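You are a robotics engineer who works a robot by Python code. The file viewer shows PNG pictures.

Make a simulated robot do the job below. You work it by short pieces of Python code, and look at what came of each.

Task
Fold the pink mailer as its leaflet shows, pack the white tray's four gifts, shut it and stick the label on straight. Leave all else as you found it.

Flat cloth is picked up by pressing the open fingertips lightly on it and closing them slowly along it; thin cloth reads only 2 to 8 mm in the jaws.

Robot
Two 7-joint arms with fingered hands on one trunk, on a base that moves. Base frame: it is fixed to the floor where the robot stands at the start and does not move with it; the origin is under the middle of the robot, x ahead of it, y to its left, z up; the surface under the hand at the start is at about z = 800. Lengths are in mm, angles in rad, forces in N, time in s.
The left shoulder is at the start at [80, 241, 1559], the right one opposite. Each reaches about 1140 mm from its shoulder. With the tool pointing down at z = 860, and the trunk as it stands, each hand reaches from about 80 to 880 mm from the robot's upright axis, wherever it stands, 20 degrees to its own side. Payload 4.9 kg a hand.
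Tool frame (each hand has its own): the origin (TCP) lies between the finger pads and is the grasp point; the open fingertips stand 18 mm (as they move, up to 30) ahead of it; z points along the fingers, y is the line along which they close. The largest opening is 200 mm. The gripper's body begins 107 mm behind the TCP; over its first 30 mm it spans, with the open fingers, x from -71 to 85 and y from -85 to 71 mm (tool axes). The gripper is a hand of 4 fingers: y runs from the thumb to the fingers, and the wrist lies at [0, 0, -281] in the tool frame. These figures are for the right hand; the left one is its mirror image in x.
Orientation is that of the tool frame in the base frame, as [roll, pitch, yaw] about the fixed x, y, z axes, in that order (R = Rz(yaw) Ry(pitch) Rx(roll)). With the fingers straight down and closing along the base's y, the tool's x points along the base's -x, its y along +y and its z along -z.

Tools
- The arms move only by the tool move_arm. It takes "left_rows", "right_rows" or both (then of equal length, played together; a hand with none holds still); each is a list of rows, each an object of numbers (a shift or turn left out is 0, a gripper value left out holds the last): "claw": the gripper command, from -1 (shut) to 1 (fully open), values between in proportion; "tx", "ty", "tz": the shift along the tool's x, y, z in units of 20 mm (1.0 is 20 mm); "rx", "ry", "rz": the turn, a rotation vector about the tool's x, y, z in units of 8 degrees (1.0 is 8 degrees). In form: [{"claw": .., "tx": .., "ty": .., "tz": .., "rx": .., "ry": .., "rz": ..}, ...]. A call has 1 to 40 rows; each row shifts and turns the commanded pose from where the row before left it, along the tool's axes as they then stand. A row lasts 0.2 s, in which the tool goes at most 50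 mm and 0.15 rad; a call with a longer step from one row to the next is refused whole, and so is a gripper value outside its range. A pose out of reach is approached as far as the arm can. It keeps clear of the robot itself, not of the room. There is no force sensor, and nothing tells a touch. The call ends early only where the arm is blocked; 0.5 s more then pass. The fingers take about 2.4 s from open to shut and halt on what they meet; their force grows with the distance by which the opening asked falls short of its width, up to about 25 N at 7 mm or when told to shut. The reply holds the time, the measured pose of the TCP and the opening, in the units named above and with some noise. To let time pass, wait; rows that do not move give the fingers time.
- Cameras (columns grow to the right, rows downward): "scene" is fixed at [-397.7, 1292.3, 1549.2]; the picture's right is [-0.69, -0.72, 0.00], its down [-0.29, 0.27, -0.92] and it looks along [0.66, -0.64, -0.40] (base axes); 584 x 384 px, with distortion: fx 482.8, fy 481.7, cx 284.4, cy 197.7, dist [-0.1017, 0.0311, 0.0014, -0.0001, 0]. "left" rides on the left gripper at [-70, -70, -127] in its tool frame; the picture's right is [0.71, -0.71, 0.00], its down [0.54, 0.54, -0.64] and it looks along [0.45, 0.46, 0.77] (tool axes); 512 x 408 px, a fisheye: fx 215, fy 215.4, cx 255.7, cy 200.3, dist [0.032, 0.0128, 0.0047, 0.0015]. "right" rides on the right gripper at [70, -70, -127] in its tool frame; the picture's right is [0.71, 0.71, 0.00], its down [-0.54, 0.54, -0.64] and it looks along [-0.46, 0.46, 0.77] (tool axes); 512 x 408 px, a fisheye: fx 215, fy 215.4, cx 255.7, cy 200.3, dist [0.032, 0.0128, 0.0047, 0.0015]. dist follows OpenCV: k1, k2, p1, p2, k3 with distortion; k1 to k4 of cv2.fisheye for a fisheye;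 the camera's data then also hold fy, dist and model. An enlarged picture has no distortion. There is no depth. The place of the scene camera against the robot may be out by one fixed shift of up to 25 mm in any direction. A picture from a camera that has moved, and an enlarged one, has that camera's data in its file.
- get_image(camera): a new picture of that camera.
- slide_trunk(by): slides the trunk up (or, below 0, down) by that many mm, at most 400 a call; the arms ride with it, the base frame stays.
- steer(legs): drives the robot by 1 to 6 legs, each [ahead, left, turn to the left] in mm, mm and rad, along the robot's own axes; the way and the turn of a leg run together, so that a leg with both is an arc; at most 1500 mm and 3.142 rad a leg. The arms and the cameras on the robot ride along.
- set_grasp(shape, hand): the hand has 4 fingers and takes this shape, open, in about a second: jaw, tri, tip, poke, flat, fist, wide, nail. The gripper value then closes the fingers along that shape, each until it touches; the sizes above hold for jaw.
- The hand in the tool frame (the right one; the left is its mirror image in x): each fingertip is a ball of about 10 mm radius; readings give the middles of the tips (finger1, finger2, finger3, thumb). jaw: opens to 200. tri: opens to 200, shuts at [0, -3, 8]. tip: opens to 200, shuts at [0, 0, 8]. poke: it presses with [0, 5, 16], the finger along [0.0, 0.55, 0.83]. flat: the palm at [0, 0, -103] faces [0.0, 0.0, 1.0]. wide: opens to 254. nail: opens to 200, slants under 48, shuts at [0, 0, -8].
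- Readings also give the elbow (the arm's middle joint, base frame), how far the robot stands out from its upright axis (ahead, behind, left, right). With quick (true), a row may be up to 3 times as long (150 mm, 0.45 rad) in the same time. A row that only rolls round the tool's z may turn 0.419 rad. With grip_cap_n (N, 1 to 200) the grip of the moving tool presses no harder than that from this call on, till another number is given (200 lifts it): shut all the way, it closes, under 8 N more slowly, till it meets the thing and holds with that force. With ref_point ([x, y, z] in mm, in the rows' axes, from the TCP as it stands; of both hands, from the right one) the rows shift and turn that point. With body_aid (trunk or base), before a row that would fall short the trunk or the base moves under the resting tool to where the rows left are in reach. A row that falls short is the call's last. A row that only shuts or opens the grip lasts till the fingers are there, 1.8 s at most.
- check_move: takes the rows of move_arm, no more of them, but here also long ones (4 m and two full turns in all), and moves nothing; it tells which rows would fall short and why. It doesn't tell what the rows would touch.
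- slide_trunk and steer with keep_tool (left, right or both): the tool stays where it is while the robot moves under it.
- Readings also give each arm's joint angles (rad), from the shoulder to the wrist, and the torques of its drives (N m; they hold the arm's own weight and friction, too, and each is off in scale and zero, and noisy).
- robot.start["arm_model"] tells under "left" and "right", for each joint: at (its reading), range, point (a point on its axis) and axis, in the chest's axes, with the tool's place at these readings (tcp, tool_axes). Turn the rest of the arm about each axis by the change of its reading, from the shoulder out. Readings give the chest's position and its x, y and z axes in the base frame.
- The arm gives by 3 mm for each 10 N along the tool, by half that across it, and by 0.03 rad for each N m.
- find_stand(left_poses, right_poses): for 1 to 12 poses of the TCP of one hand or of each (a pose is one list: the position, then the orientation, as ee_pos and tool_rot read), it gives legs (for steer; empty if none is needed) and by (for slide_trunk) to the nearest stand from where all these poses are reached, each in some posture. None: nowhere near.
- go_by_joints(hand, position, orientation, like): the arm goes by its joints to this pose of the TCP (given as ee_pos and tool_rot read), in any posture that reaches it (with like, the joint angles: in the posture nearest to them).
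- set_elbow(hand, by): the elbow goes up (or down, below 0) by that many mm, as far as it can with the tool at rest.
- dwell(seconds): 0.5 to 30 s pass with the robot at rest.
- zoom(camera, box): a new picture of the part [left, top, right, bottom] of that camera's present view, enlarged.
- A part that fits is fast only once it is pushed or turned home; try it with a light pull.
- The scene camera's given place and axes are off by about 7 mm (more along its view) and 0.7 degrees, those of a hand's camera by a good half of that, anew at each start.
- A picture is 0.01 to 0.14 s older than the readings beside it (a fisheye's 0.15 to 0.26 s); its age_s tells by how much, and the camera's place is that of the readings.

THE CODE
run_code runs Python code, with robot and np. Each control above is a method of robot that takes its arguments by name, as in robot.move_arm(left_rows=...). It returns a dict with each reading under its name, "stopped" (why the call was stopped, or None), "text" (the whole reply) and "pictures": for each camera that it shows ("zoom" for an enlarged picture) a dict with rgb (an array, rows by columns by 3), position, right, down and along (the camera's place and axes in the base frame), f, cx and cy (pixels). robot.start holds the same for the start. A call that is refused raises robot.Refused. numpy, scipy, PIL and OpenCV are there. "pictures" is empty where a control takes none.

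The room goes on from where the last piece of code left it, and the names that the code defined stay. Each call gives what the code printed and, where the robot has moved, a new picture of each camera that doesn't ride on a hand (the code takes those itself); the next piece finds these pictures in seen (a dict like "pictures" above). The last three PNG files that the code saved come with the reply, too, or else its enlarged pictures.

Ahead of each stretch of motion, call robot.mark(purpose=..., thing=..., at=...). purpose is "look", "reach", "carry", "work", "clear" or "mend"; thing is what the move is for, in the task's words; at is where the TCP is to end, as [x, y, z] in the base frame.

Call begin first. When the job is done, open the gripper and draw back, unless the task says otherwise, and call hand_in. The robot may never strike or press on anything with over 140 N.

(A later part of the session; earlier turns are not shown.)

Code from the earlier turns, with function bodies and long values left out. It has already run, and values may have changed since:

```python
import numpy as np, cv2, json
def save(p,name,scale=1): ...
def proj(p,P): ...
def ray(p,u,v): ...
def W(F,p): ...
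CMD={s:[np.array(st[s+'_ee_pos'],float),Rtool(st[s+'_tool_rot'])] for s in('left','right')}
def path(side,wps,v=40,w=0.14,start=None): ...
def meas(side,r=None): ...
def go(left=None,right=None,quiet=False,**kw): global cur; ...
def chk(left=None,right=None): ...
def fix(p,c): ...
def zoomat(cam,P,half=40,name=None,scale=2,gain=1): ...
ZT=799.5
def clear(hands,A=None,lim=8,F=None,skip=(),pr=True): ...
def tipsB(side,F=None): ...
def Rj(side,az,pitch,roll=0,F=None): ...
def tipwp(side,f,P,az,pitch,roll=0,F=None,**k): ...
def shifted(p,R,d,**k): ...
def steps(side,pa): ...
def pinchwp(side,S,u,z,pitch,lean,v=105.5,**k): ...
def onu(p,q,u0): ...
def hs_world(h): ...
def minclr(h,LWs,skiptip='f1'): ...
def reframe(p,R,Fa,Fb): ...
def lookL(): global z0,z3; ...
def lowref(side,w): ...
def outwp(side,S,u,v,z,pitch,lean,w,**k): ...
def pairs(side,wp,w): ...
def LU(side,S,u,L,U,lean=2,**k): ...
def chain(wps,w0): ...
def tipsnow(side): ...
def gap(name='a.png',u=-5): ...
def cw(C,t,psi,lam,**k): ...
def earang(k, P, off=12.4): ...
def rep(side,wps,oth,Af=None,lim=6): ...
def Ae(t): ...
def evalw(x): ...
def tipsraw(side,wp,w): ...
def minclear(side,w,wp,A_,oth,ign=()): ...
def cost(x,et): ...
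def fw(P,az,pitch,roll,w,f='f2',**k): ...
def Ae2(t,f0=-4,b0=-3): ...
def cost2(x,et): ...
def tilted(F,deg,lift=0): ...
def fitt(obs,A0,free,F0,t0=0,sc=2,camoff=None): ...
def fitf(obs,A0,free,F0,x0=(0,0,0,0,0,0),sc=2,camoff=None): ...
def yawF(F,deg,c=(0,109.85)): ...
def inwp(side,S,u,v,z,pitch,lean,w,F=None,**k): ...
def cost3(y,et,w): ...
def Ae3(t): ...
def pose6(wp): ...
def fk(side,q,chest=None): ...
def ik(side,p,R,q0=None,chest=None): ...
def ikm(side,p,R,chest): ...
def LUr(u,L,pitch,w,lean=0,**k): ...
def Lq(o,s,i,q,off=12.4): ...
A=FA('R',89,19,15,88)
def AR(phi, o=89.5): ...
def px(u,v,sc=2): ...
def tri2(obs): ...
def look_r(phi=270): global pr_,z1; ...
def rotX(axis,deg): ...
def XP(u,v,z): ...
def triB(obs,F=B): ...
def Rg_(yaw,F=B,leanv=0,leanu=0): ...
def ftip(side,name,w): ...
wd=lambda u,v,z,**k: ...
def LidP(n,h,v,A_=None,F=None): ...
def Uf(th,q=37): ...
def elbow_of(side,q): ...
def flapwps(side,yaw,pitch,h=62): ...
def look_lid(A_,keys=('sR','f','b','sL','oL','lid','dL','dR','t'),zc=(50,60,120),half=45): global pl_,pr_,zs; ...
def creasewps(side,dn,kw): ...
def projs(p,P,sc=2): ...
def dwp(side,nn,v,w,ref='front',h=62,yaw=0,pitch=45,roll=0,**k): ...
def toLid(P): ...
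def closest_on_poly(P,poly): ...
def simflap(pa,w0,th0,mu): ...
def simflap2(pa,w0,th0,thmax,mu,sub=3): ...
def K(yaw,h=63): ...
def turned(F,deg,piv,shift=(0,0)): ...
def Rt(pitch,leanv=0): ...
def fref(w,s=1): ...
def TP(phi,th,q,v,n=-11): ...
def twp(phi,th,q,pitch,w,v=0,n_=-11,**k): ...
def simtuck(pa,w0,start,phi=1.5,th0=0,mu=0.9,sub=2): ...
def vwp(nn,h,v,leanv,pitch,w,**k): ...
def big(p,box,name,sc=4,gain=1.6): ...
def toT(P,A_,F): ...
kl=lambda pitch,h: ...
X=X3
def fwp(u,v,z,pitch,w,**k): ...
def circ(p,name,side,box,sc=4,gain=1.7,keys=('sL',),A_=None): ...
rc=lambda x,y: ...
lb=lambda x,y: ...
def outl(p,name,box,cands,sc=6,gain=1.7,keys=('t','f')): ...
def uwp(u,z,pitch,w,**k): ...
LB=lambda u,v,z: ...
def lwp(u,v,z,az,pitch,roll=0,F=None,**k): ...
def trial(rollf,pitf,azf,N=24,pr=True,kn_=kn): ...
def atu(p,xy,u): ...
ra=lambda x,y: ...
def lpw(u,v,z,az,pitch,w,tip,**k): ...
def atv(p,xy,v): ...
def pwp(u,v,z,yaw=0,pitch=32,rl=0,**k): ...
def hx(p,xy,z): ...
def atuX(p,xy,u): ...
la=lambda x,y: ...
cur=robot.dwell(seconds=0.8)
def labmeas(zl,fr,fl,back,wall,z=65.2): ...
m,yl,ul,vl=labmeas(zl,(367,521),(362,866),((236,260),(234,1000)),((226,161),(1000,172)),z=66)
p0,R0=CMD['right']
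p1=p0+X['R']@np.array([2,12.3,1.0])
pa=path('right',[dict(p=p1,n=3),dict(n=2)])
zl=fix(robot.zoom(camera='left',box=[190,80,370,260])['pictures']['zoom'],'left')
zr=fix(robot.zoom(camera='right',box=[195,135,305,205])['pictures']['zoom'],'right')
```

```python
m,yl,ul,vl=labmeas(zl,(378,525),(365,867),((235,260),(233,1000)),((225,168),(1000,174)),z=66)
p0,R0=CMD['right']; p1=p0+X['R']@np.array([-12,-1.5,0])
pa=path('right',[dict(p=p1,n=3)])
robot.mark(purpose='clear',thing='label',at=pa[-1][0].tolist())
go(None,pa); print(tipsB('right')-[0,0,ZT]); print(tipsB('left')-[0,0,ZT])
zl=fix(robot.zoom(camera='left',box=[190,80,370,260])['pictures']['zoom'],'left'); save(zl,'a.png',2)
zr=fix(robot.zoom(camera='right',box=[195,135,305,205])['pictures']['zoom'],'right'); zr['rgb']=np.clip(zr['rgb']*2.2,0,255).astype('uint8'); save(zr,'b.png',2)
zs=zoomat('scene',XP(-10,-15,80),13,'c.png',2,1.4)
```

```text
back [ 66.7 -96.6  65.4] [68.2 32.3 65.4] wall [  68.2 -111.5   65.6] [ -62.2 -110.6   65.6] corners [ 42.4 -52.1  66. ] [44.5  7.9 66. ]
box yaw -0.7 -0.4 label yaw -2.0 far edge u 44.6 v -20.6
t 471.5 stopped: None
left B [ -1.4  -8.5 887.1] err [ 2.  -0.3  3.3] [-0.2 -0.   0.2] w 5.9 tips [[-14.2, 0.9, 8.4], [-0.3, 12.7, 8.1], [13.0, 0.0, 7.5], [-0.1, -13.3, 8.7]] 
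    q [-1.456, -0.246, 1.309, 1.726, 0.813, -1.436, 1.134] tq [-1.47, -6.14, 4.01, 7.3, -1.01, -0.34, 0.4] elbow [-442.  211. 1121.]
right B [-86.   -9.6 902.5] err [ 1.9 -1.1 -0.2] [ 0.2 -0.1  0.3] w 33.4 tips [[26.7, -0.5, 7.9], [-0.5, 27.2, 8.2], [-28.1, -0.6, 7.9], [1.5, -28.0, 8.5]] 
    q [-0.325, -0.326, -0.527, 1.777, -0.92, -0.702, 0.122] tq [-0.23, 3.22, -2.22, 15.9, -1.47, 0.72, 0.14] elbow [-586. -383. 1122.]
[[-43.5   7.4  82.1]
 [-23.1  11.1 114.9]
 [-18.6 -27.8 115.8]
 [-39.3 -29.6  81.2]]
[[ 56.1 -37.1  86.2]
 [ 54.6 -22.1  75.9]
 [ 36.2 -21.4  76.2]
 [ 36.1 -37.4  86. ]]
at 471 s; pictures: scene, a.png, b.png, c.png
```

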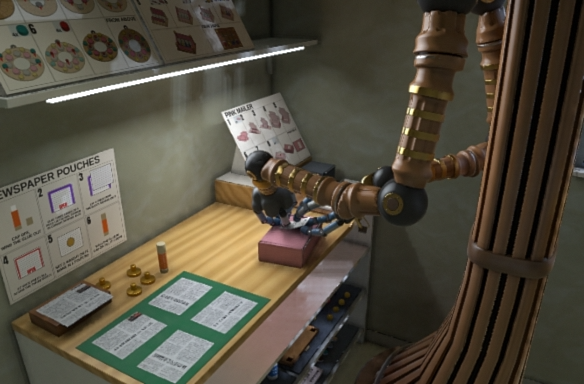

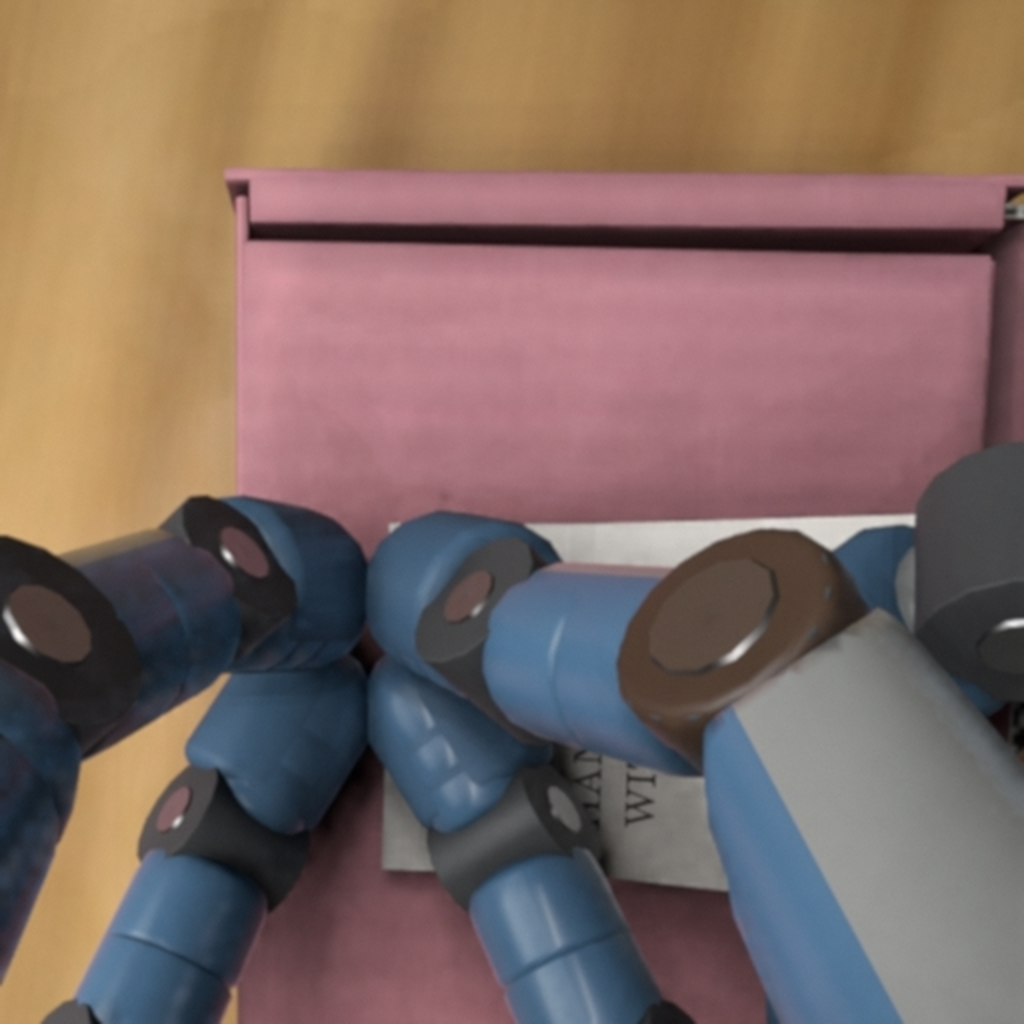

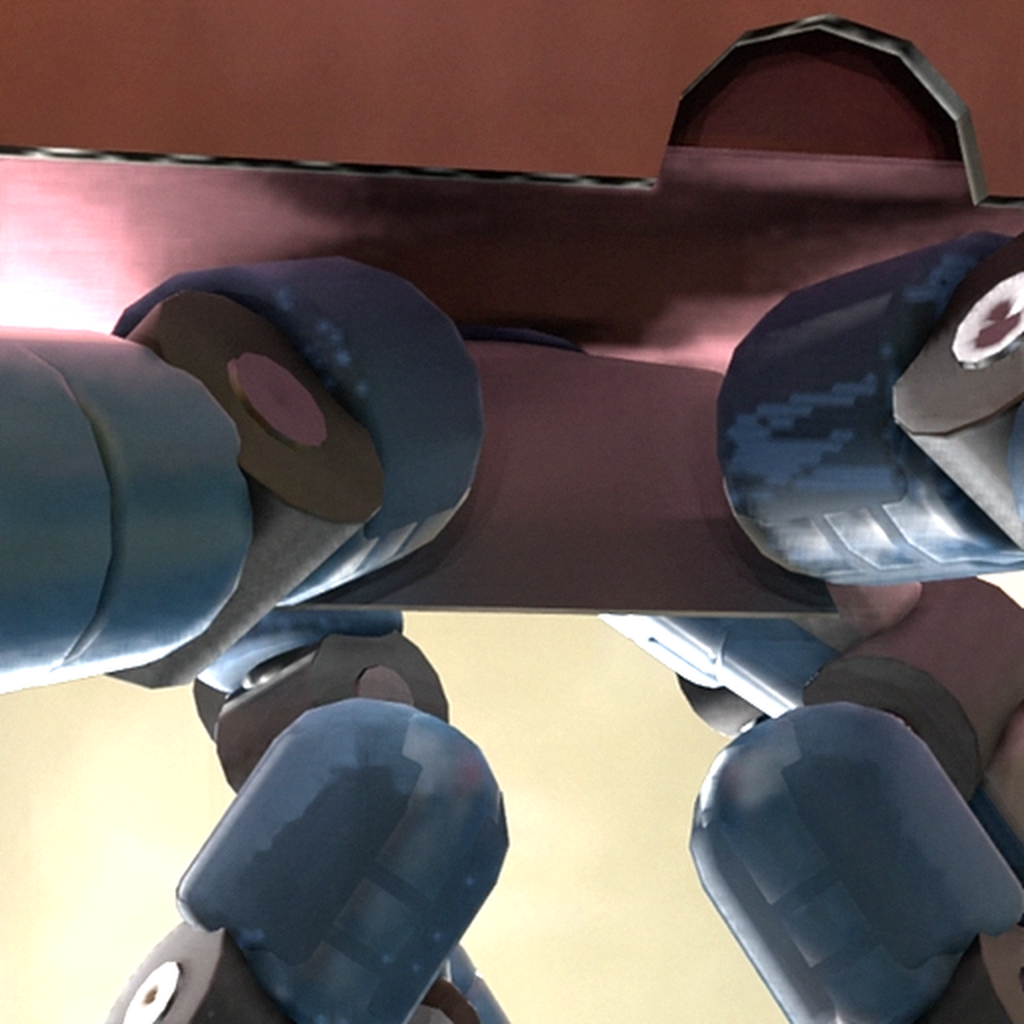

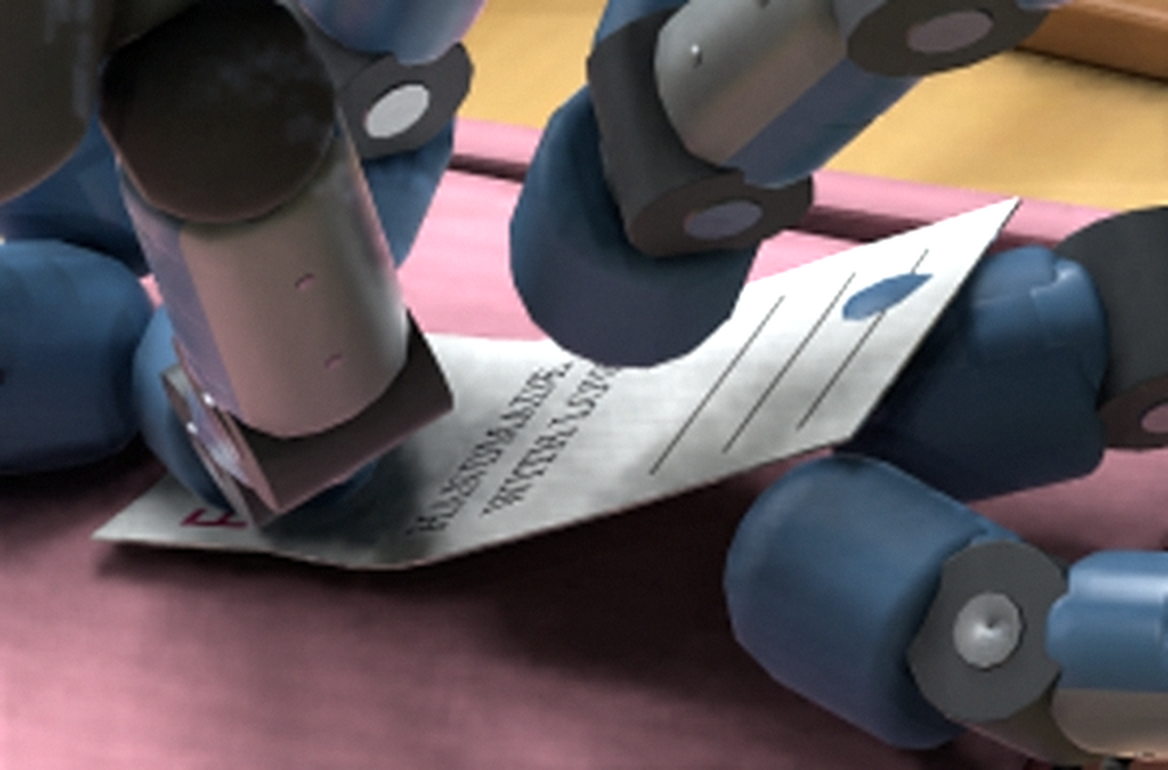

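```python
m,yl,ul,vl=labmeas(zl,(389,523),(382,869),((237,260),(236,1000)),((226,171),(1000,176)),z=69)
pR,RR=meas('right')[:2]; th_t=np.array(cur['right_fingertips'][3]) if np.ndim(cur['right_fingertips'])==2 else None; print(cur['right_fingertips'])
thW=W(X,tipsB('right',X))[3]; print((np.ravel(proj(zs,thW))*2+.5).round())
d=ray(zs,*px(888,297)); o=zs['position']; t=(thW-o)@d; print('patch offset across the view',(X['R'].T@(o+d*t-thW)).round(1), 'view dir',(X['R'].T@d).round(2))
def rth(du,dv,dz,pitch,w,yaw=6.7,roll=180):
    R=Rj('right',yaw,pitch,roll,X); r=ftip('right','th',w); return dict(p=thW+X['R']@np.array([du,dv,dz])-R@r,R=R,ref=r)
res=[]
for pit,w,yaw in ((32,34,6.7),(32,24,6.7),(42,24,6.7),(42,24,20),(50,24,6.7)):
    rp=rth(7.5,0,0,pit,w,yaw); best=[]
    for az in (-90,-105,-115):
        for lp in (40,48,55,65):
            wp=lpw(34,-24,76.3,az,lp,6,'low'); c=clear([('left','jaw',6,wp['p'],wp['R']),('right','jaw',w,rp['p'],rp['R'])],A,lim=10,pr=False)
            hh=[x for x in c if ':' not in x[1]]; ot=[x for x in c if x[1].startswith('l:') and 'tip' not in x[1]]
            best.append((hh[0][0] if hh else 35,az,lp,ot[:1]))
    print(pit,w,yaw,sorted(best,reverse=True)[:4],[b for b in best if b[1]==-90 and b[2]==55])
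```

```text
back [ 65.1 -96.4  65.4] [66.3 32.5 65.4] wall [  66.8 -110.9   65.6] [ -63.7 -110.3   65.6] corners [ 39.3 -51.9  69. ] [40.2  7.7 69. ]
box yaw -0.5 -0.3 label yaw -0.9 far edge u 42.7 v -21.1
[[26.7, -0.5, 7.9], [-0.5, 27.2, 8.2], [-28.1, -0.6, 7.9], [1.5, -28.0, 8.5]]
[904. 375.]
patch offset across the view [ 2.7 -3.   7.4] view dir [ 0.26 -0.86 -0.43]
32 34 6.7 [(7.4, -115, 40, [(7.3, 'l:f2.mid', 'b')]), (4.8, -105, 40, [(7.6, 'l:f2.mid', 'b')]), (3.2, -115, 48, []), (1.4, -90, 40, [(9.3, 'l:f2.mid', 'b')])] [(-0.0, -90, 55, [])]
32 24 6.7 [(12.2, -115, 40, [(7.3, 'l:f2.mid', 'b')]), (9.7, -105, 40, [(7.6, 'l:f2.mid', 'b')]), (8.2, -115, 48, []), (7.7, -90, 40, [(9.3, 'l:f2.mid', 'b')])] [(6.0, -90, 55, [])]
42 24 6.7 [(8.3, -115, 40, [(7.3, 'l:f2.mid', 'b')]), (7.0, -105, 40, [(7.6, 'l:f2.mid', 'b')]), (5.4, -115, 48, []), (4.8, -90, 40, [(9.3, 'l:f2.mid', 'b')])] [(-0.8, -90, 55, [])]
42 24 20 [(8.5, -115, 40, [(7.3, 'l:f2.mid', 'b')]), (6.5, -105, 40, [(7.6, 'l:f2.mid', 'b')]), (5.1, -115, 48, []), (3.5, -90, 40, [(9.3, 'l:f2.mid', 'b')])] [(-4.9, -90, 55, [])]
50 24 6.7 [(5.7, -115, 40, [(7.3, 'l:f2.mid', 'b')]), (4.9, -105, 40, [(7.6, 'l:f2.mid', 'b')]), (3.2, -115, 48, []), (2.0, -90, 40, [(9.3, 'l:f2.mid', 'b')])] [(-6.4, -90, 55, [])]
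at 471 s; pictures: none, as the robot has not moved
```

```python
p0,R0=CMD['right']
pa=path('right',[dict(n=1),dict(p=p0+X['R']@np.array([7,0.8,0]),n=3)])
pl=path('left',[dict(lpw(43.5,-21,84,-90,55,6,'low'),n=1),dict(lpw(35,-22,90,-106,43,6,'low'),n=3)])
print(steps('left',pl)); chk(pl,pa)
print(clear([('left','jaw',6,*pl[-1][:2]),('right','jaw',34,pa[-1][0],R0)],A,lim=5,pr=False))
q,e=ik('left',*pl[-1][:2]); print(q.round(2),elbow_of('left',q))
robot.mark(purpose='mend',thing='label',at=pl[-1][0].tolist())
go(pl,pa); print(tipsB('right')-[0,0,ZT]); print(tipsB('left')-[0,0,ZT])
zl=fix(robot.zoom(camera='left',box=[180,70,380,270])['pictures']['zoom'],'left'); save(zl,'a.png',2)
zr=fix(robot.zoom(camera='right',box=[195,135,305,205])['pictures']['zoom'],'right'); zr['rgb']=np.clip(zr['rgb']*2.2,0,255).astype('uint8'); save(zr,'b.png',2)
zs=zoomat('scene',XP(-10,-15,80),13,'c.png',2,1.4)
```

```text
[(12, np.float64(0.0)), (4, np.float64(6.7)), (4, np.float64(6.7)), (4, np.float64(6.7))]
every row is in reach
left fingertips at the last pose, as now bent (base frame): [[588.0, 339.0, 902.0], [584.0, 353.0, 889.0], [566.0, 349.0, 889.0], [569.0, 337.0, 902.0]]
right fingertips at the last pose, as now bent (base frame): [[496.0, 347.0, 880.0], [512.0, 359.0, 913.0], [533.0, 327.0, 914.0], [518.0, 314.0, 880.0]]
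[(10.1, 'th.mid', 'f3.tip')]
[-1.79 -0.37  1.59  1.53  1.19 -1.48  0.83] [-400.  258. 1144.]
t 472.8 stopped: None
left B [-10.6  -7.2 900.5] err [ 1.5  1.1 -1.2] [-0.2  0.3 -0.4] w 5.9 tips [[-12.8, 0.1, 8.5], [-0.3, 12.7, 8.1], [13.6, -0.2, 9.0], [-0.1, -13.3, 8.7]] 
    q [-1.775, -0.314, 1.634, 1.545, 1.134, -1.539, 0.808] tq [-1.25, -11.14, 6.16, 11.97, 1.42, -0.07, 0.42] elbow [-406.  239. 1132.]
right B [-80.6  -7.7 901.8] err [ 0.6 -1.3 -0.9] [0.  0.1 0.1] w 33.9 tips [[26.7, -0.5, 7.9], [-0.5, 27.2, 8.2], [-28.1, -0.6, 7.9], [0.5, -25.8, 7.5]] 
    q [-0.323, -0.314, -0.529, 1.768, -0.915, -0.707, 0.12] tq [0.4, 4.23, -1.13, 16.14, -1.66, 0.94, 0.2] elbow [-577. -385. 1124.]
[[-37.9   8.2  81.3]
 [-17.3  11.9 114.1]
 [-13.  -27.  115.1]
 [-33.5 -27.9  83. ]]
[[ 41.9 -36.  101.8]
 [ 45.4 -24.2  89. ]
 [ 27.1 -19.   88. ]
 [ 24.  -31.3 102.1]]
at 473 s; pictures: scene, a.png, b.png, c.png
```

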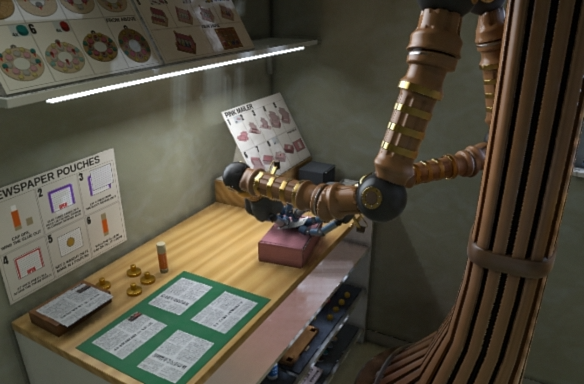

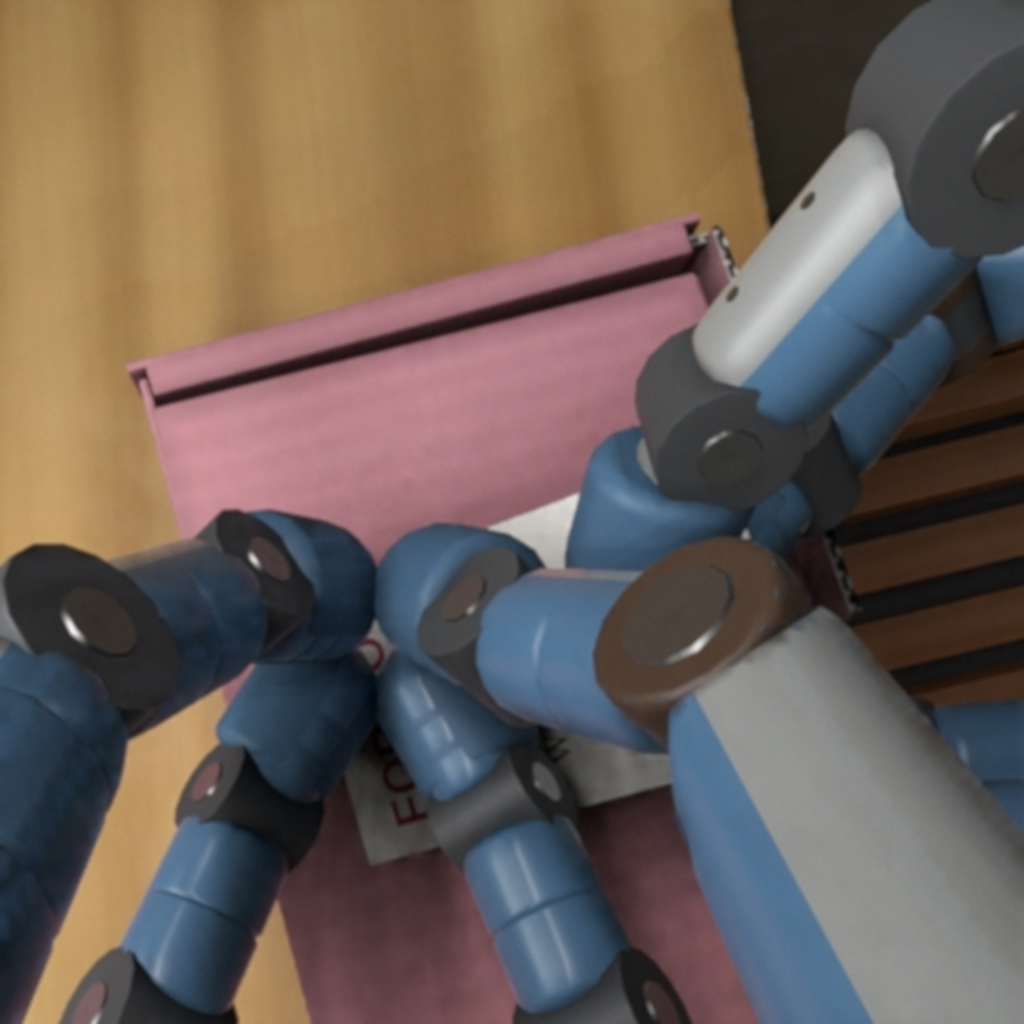

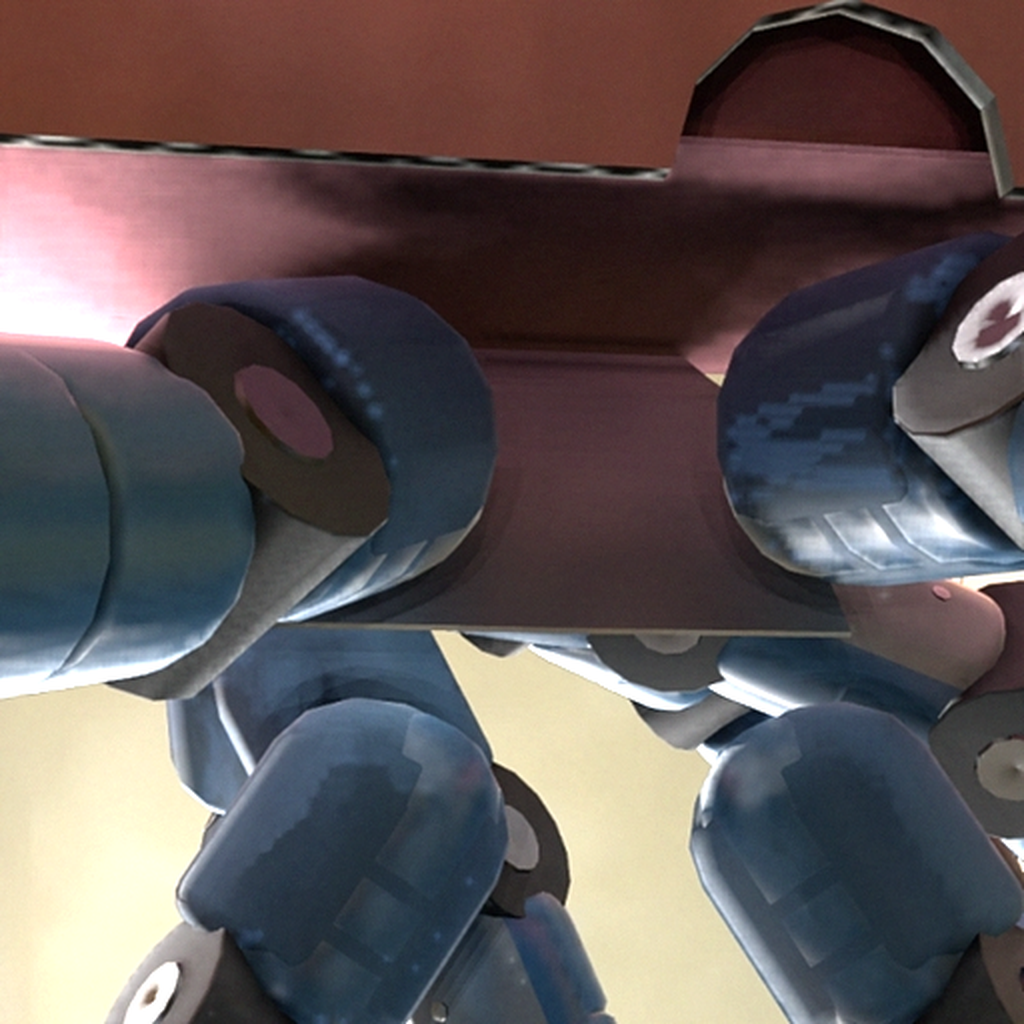

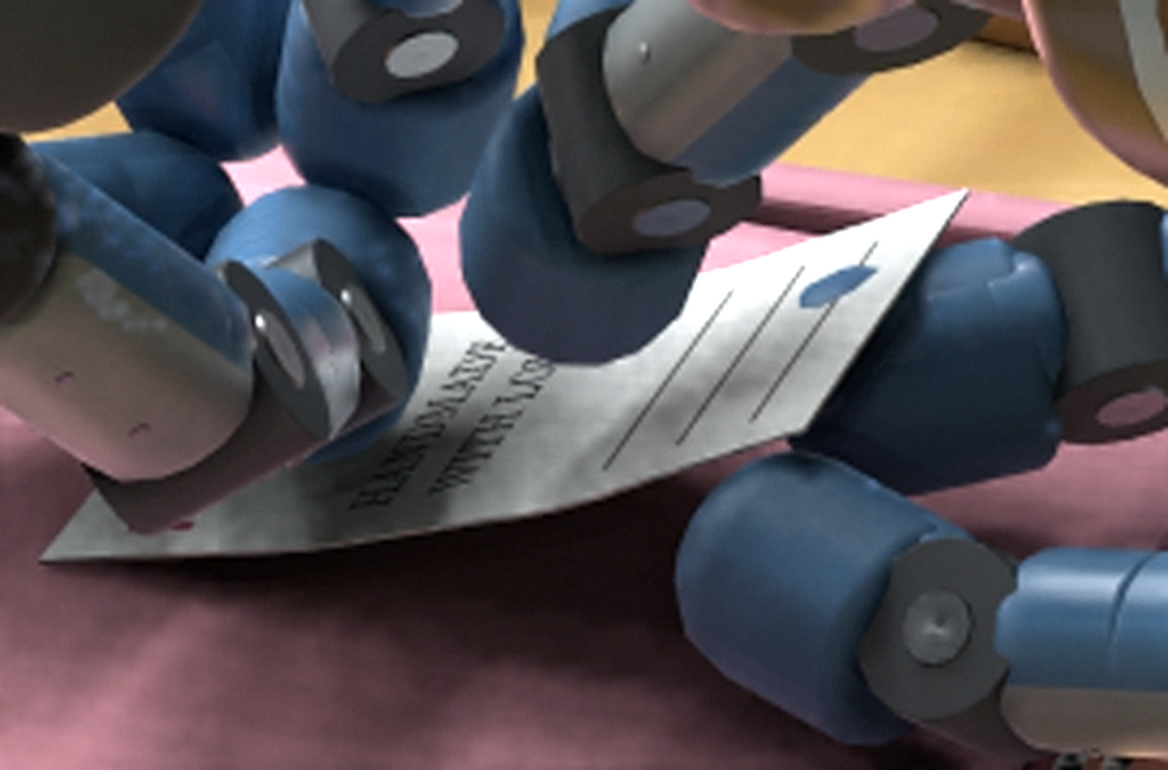

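```python
print(hx(zl,(371,864),65.2),hx(zl,(346,780),65.2),hx(zl,(440,847),66),'box',hx(zl,(128,368),65.6),hx(zl,(697,215),65.6),hx(zl,(160,450),65.4),hx(zl,(305,1000),65.4))
pl=path('left',[dict(lpw(34,-23.5,78,-106,43,6,'low'),n=2),dict(lpw(34,-23.5,71,-106,43,6,'low'),n=2)])
robot.mark(purpose='work',thing='label, far end pressed on',at=pl[-1][0].tolist())
go(pl,None); print(tipsB('left')-[0,0,ZT])
zl=fix(robot.zoom(camera='left',box=[180,70,380,270])['pictures']['zoom'],'left'); save(zl,'a.png',2)
zr=fix(robot.zoom(camera='right',box=[195,135,305,205])['pictures']['zoom'],'right'); zr['rgb']=np.clip(zr['rgb']*2.2,0,255).astype('uint8'); save(zr,'b.png',2)
zs=zoomat('scene',XP(-10,-15,80),13,'c.png',2,1.4)
```

```text
[45.9 10.3 65.2] [46.2 -8.  65.2] [31.1 10.9 66. ] box [  68.  -110.4   65.6] [ -67.5 -110.5   65.6] [ 65.9 -89.8  65.4] [66.6 33.  65.4]
t 474.4 stopped: None
left B [-11.6  -7.9 885.5] err [1.3 2.1 2.8] [-0.2 -0.  -0. ] w 6.3 tips [[-13.8, -0.8, 8.6], [-2.1, 10.7, 7.4], [11.3, -1.3, 6.9], [0.4, -13.5, 9.7]] 
    q [-1.782, -0.312, 1.634, 1.506, 1.136, -1.513, 0.778] tq [-1.86, -10.81, 3.33, 7.15, -0.59, -0.28, 0.42] elbow [-401.  238. 1136.]
right B [-81.2  -8.1 901.7] err [ 0.  -1.7 -1. ] [0.  0.1 0.1] w 33.4 tips [[26.7, -0.5, 7.9], [-0.5, 27.2, 8.2], [-28.1, -0.6, 7.9], [0.2, -27.2, 8.5]] 
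    q [-0.323, -0.314, -0.529, 1.766, -0.913, -0.707, 0.12] tq [0.17, 5.73, -1.3, 16.17, -1.44, 1.06, 0.14] elbow [-577. -385. 1124.]
[[ 40.7 -37.4  87.7]
 [ 43.9 -25.8  76.5]
 [ 26.9 -19.9  76.1]
 [ 22.4 -32.3  86.2]]
at 474 s; pictures: scene, a.png, b.png, c.png
```

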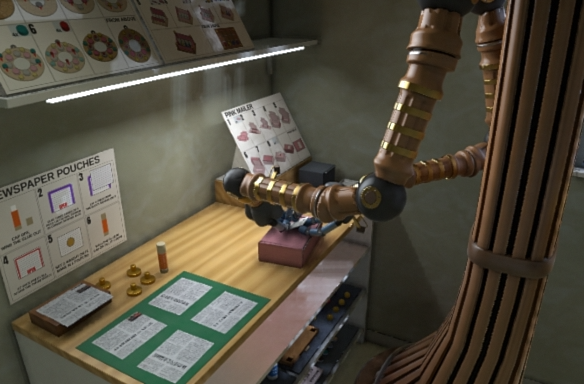

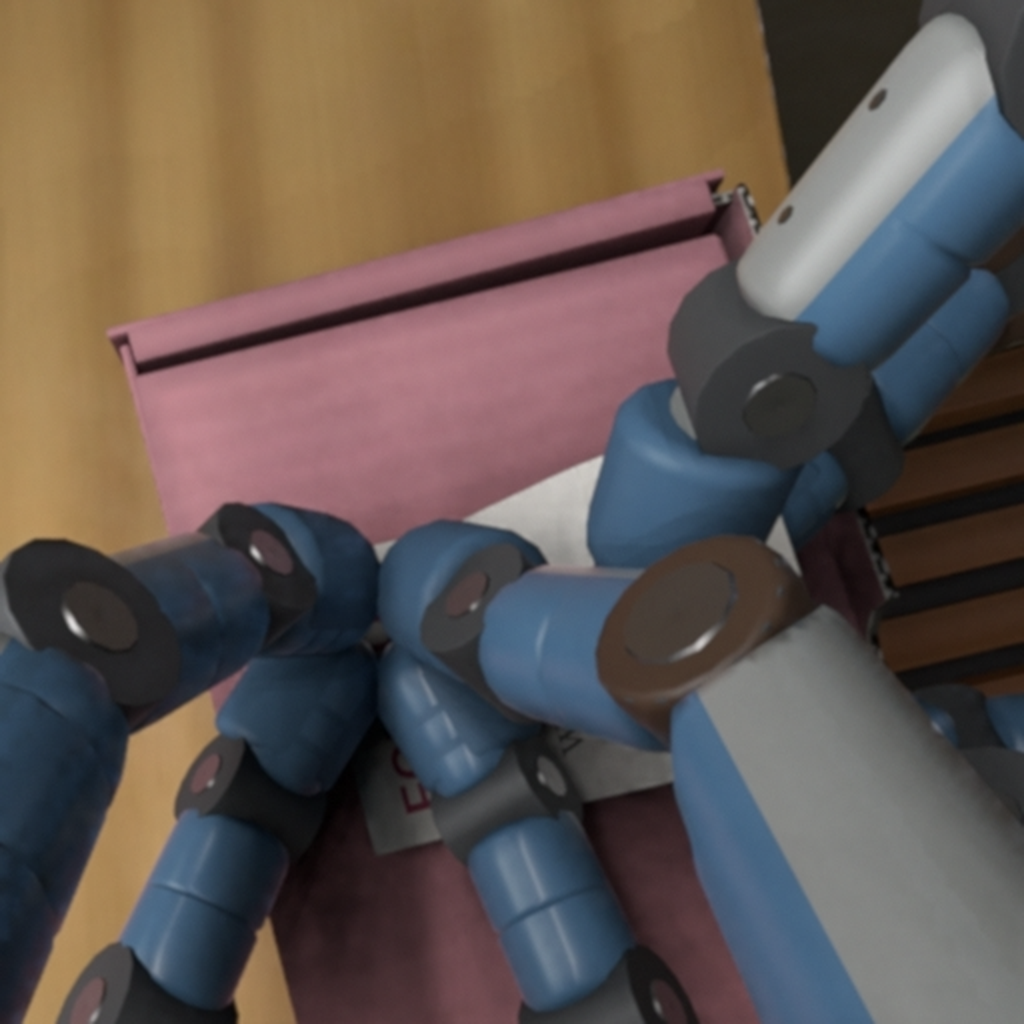

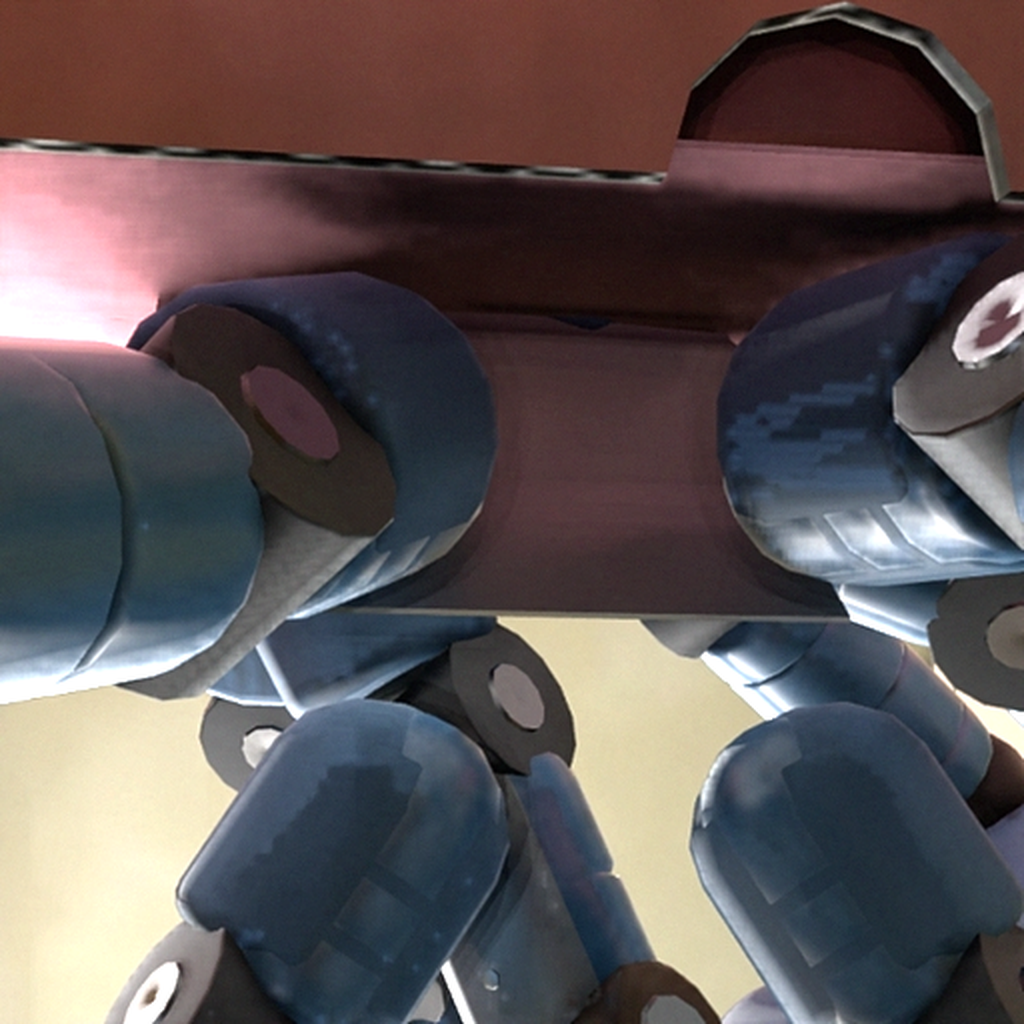

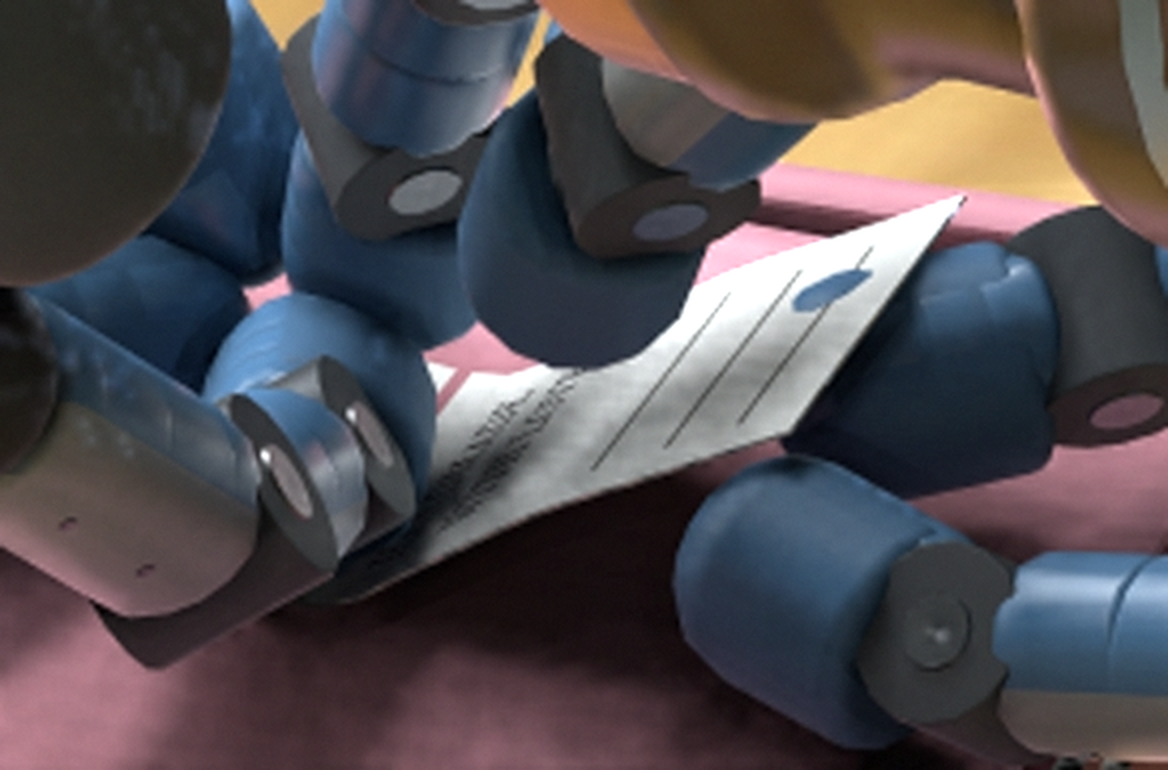

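```python
print(hx(zl,(378,854),65.2),hx(zl,(358,780),65.2),hx(zl,(445,839),65),'box',hx(zl,(108,332),65.6),hx(zl,(722,171),65.6),hx(zl,(150,460),65.4),hx(zl,(292,1000),65.4))
p0,R0=CMD['right']; r=ftip('right','th',34); R1=rotX([0,1,0],8)@R0
print((X['R'].T@R1[:,2]).round(2))
p1=p0+R0@r+X['R']@np.array([-11,0,-2.5])-R1@r
print(clear([('left','jaw',6,*meas('left')[:2]),('right','jaw',34,p1+[0,0,-1],R1)],A,lim=5,pr=False))
pa=path('right',[dict(p=p1,R=R1,ref=r,n=1)])
robot.mark(purpose='clear',thing='label',at=pa[-1][0].tolist())
go(None,pa); print(tipsB('right')-[0,0,ZT]); print(tipsB('left')-[0,0,ZT])
zl=fix(robot.zoom(camera='left',box=[180,70,380,270])['pictures']['zoom'],'left'); save(zl,'a.png',2)
zr=fix(robot.zoom(camera='right',box=[195,135,305,205])['pictures']['zoom'],'right'); zr['rgb']=np.clip(zr['rgb']*2.2,0,255).astype('uint8'); save(zr,'b.png',2)
zs=zoomat('scene',XP(-10,-15,80),13,'c.png',2,1.4)
```

```text
[43.   9.  65.2] [42.9 -5.9 65.2] [29.6  9.8 65. ] box [  67.8 -110.7   65.6] [ -68.7 -110.3   65.6] [ 66.2 -81.1  65.4] [66.4 30.9 65.4]
[ 0.76  0.09 -0.64]
[(-1.5, 'l:f3.tip', 'lid'), (4.1, 'r:f1.tip', 'lid'), (13.2, 'th.mid', 'f3.tip')]
t 475.2 stopped: None
left B [-13.   -8.5 884.4] err [-0.1  1.5  1.7] [-0.2  0.2 -0.1] w 6.2 tips [[-13.8, -0.8, 8.6], [-1.5, 11.3, 7.9], [12.2, -1.4, 8.6], [0.4, -13.5, 9.7]] 
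    q [-1.782, -0.312, 1.632, 1.508, 1.138, -1.515, 0.782] tq [-1.45, -12.22, 4.93, 6.35, -1.12, 0.61, 0.29] elbow [-403.  235. 1134.]
right B [-87.9  -9.8 898.7] err [ 1.4 -1.8 -1.2] [-0.  -0.2  0.1] w 33.4 tips [[26.7, -0.5, 7.9], [-0.5, 27.2, 8.2], [-28.1, -0.6, 7.9], [0.2, -27.2, 8.5]] 
    q [-0.333, -0.293, -0.518, 1.824, -0.695, -0.845, -0.049] tq [0.13, 5.28, -0.81, 16.17, -1.38, 0.98, 0.12] elbow [-568. -382. 1118.]
[[-48.2   7.6  79.2]
 [-23.5  11.3 108.8]
 [-19.  -27.7 109.3]
 [-43.3 -29.7  79.1]]
[[ 39.2 -37.8  86.6]
 [ 42.4 -26.   74.4]
 [ 24.4 -20.8  73.5]
 [ 20.9 -32.6  85.2]]
at 475 s; pictures: scene, a.png, b.png, c.png
```

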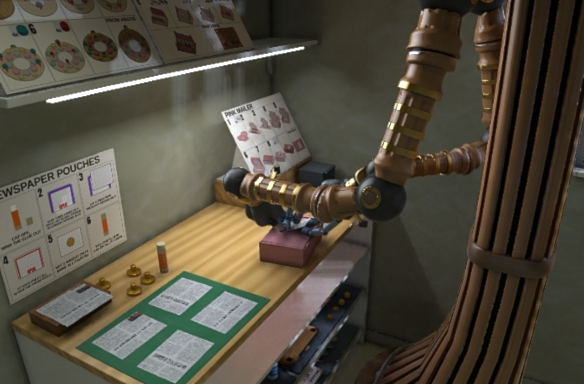

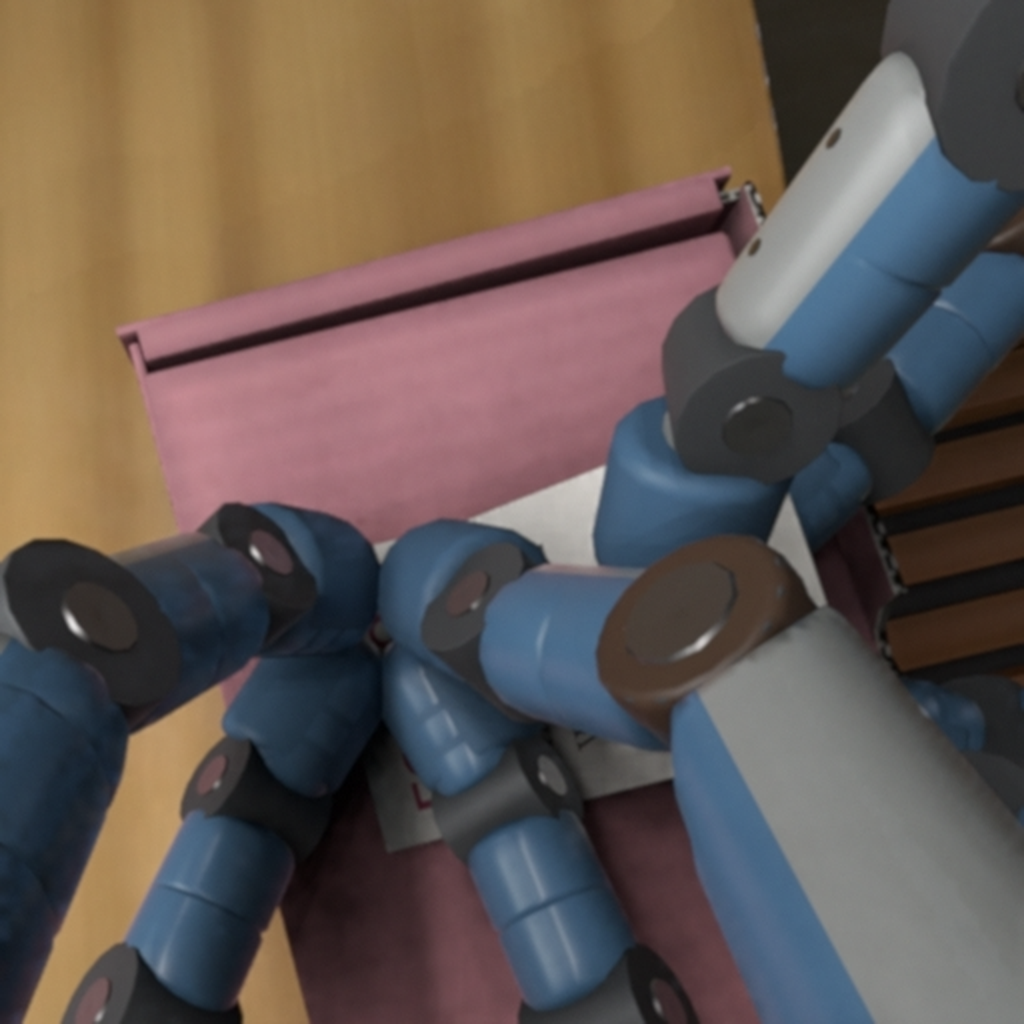

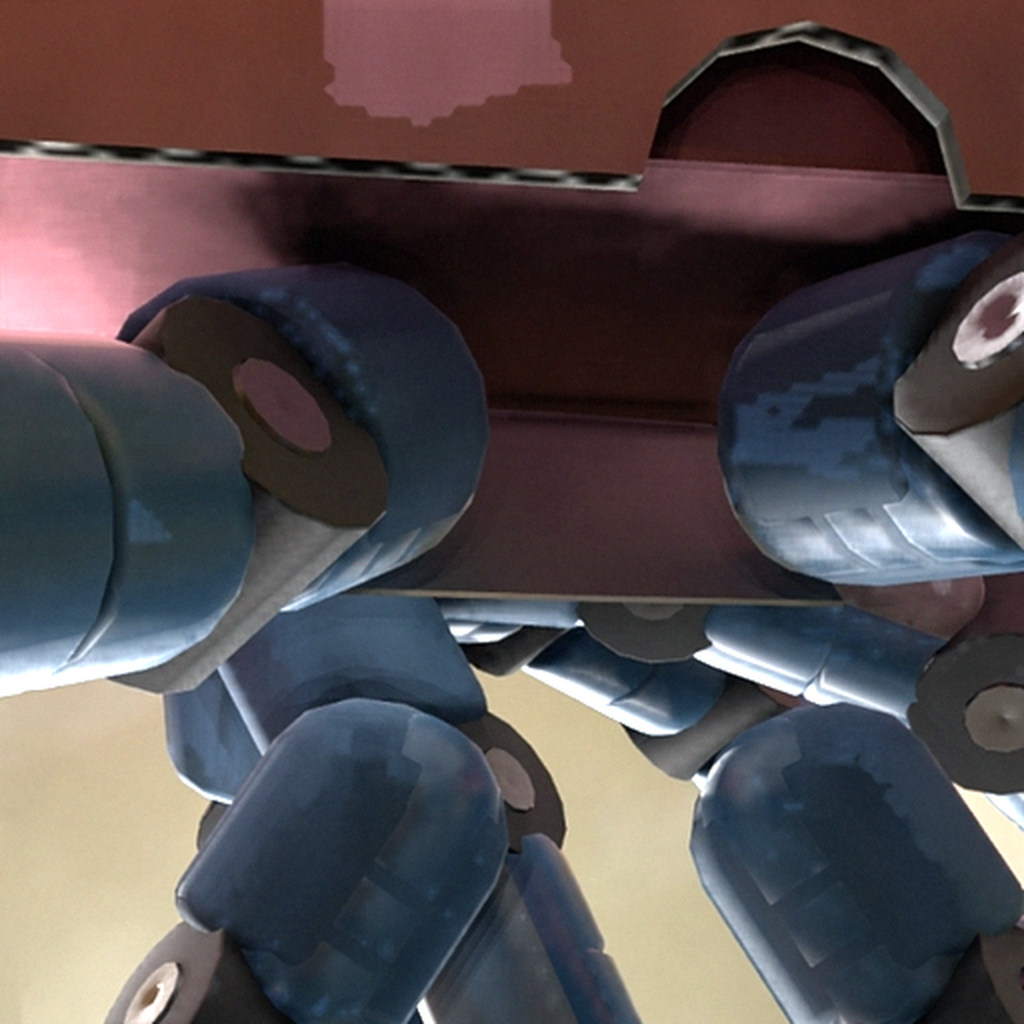

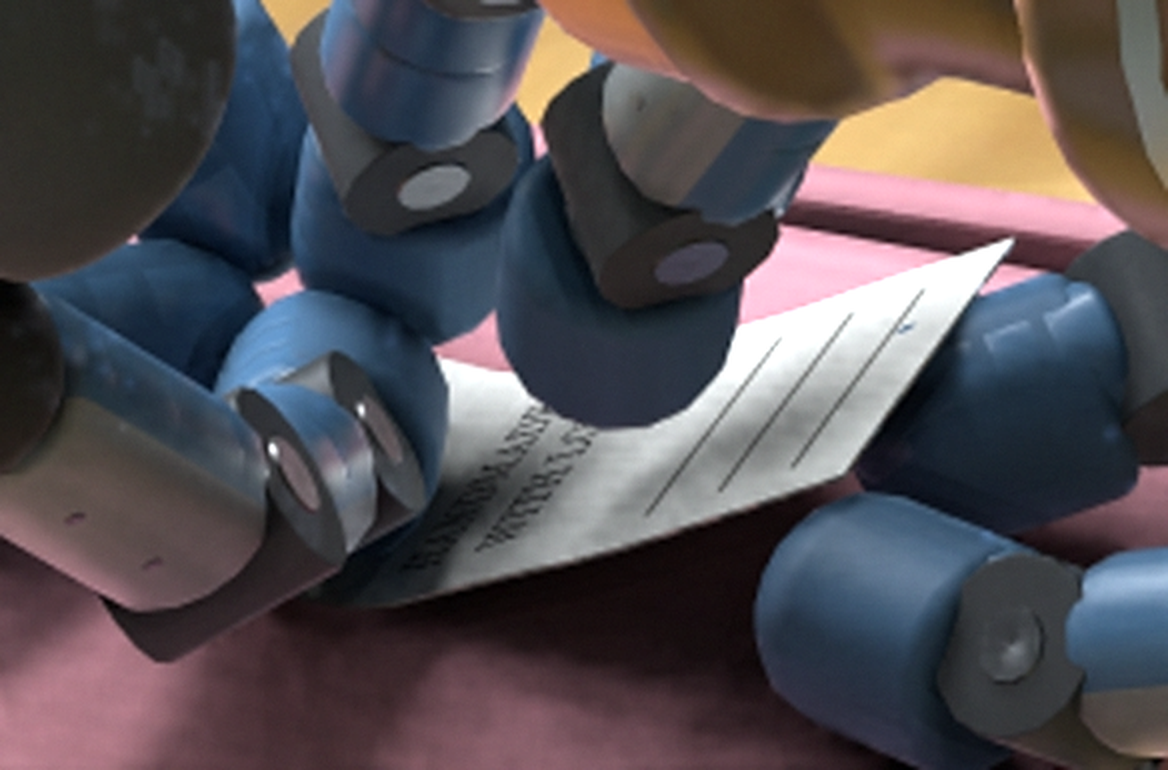

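```python
p0,R0=CMD['right']
pa=path('right',[dict(p=p0+X['R']@np.array([-8,0,0]),n=2)])
robot.mark(purpose='clear',thing='label',at=pa[-1][0].tolist())
go(None,pa); print(tipsB('right')-[0,0,ZT]); print(tipsB('left')-[0,0,ZT])
zl=fix(robot.zoom(camera='left',box=[180,70,380,270])['pictures']['zoom'],'left'); save(zl,'a.png',2)
zs=zoomat('scene',XP(-10,-15,80),13,'c.png',2,1.4)
```

```text
t 476.1 stopped: None
left B [-13.1  -8.8 887.9] err [-0.2  1.2  5.2] [-0.4  0.1 -0.2] w 5.2 tips [[-13.8, -0.1, 8.5], [-0.4, 11.4, 8.2], [11.7, -0.4, 8.2], [0.4, -13.5, 9.7]] 
    q [-1.784, -0.312, 1.635, 1.506, 1.14, -1.515, 0.782] tq [-0.18, -11.89, 4.24, 5.94, -2.06, 0.46, 0.33] elbow [-402.  240. 1134.]
right B [-96.6 -11.5 898.1] err [ 0.5 -2.1 -1.8] [-0.  -0.2  0.1] w 33.4 tips [[26.7, -0.5, 7.9], [-0.5, 27.2, 8.2], [-28.1, -0.6, 7.9], [-0.1, -25.6, 8.1]] 
    q [-0.337, -0.309, -0.52, 1.834, -0.705, -0.843, -0.044] tq [0.65, 5.27, -1.58, 16.15, -1.57, 0.95, 0.19] elbow [-576. -385. 1120.]
[[-57.1   7.5  78.6]
 [-32.4  11.2 108.2]
 [-27.9 -27.8 108.7]
 [-51.8 -28.8  79.8]]
[[ 39.6 -37.8  89.9]
 [ 41.7 -25.8  77.1]
 [ 25.5 -20.9  77. ]
 [ 20.7 -32.9  88.7]]
at 476 s; pictures: scene, a.png, c.png
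```

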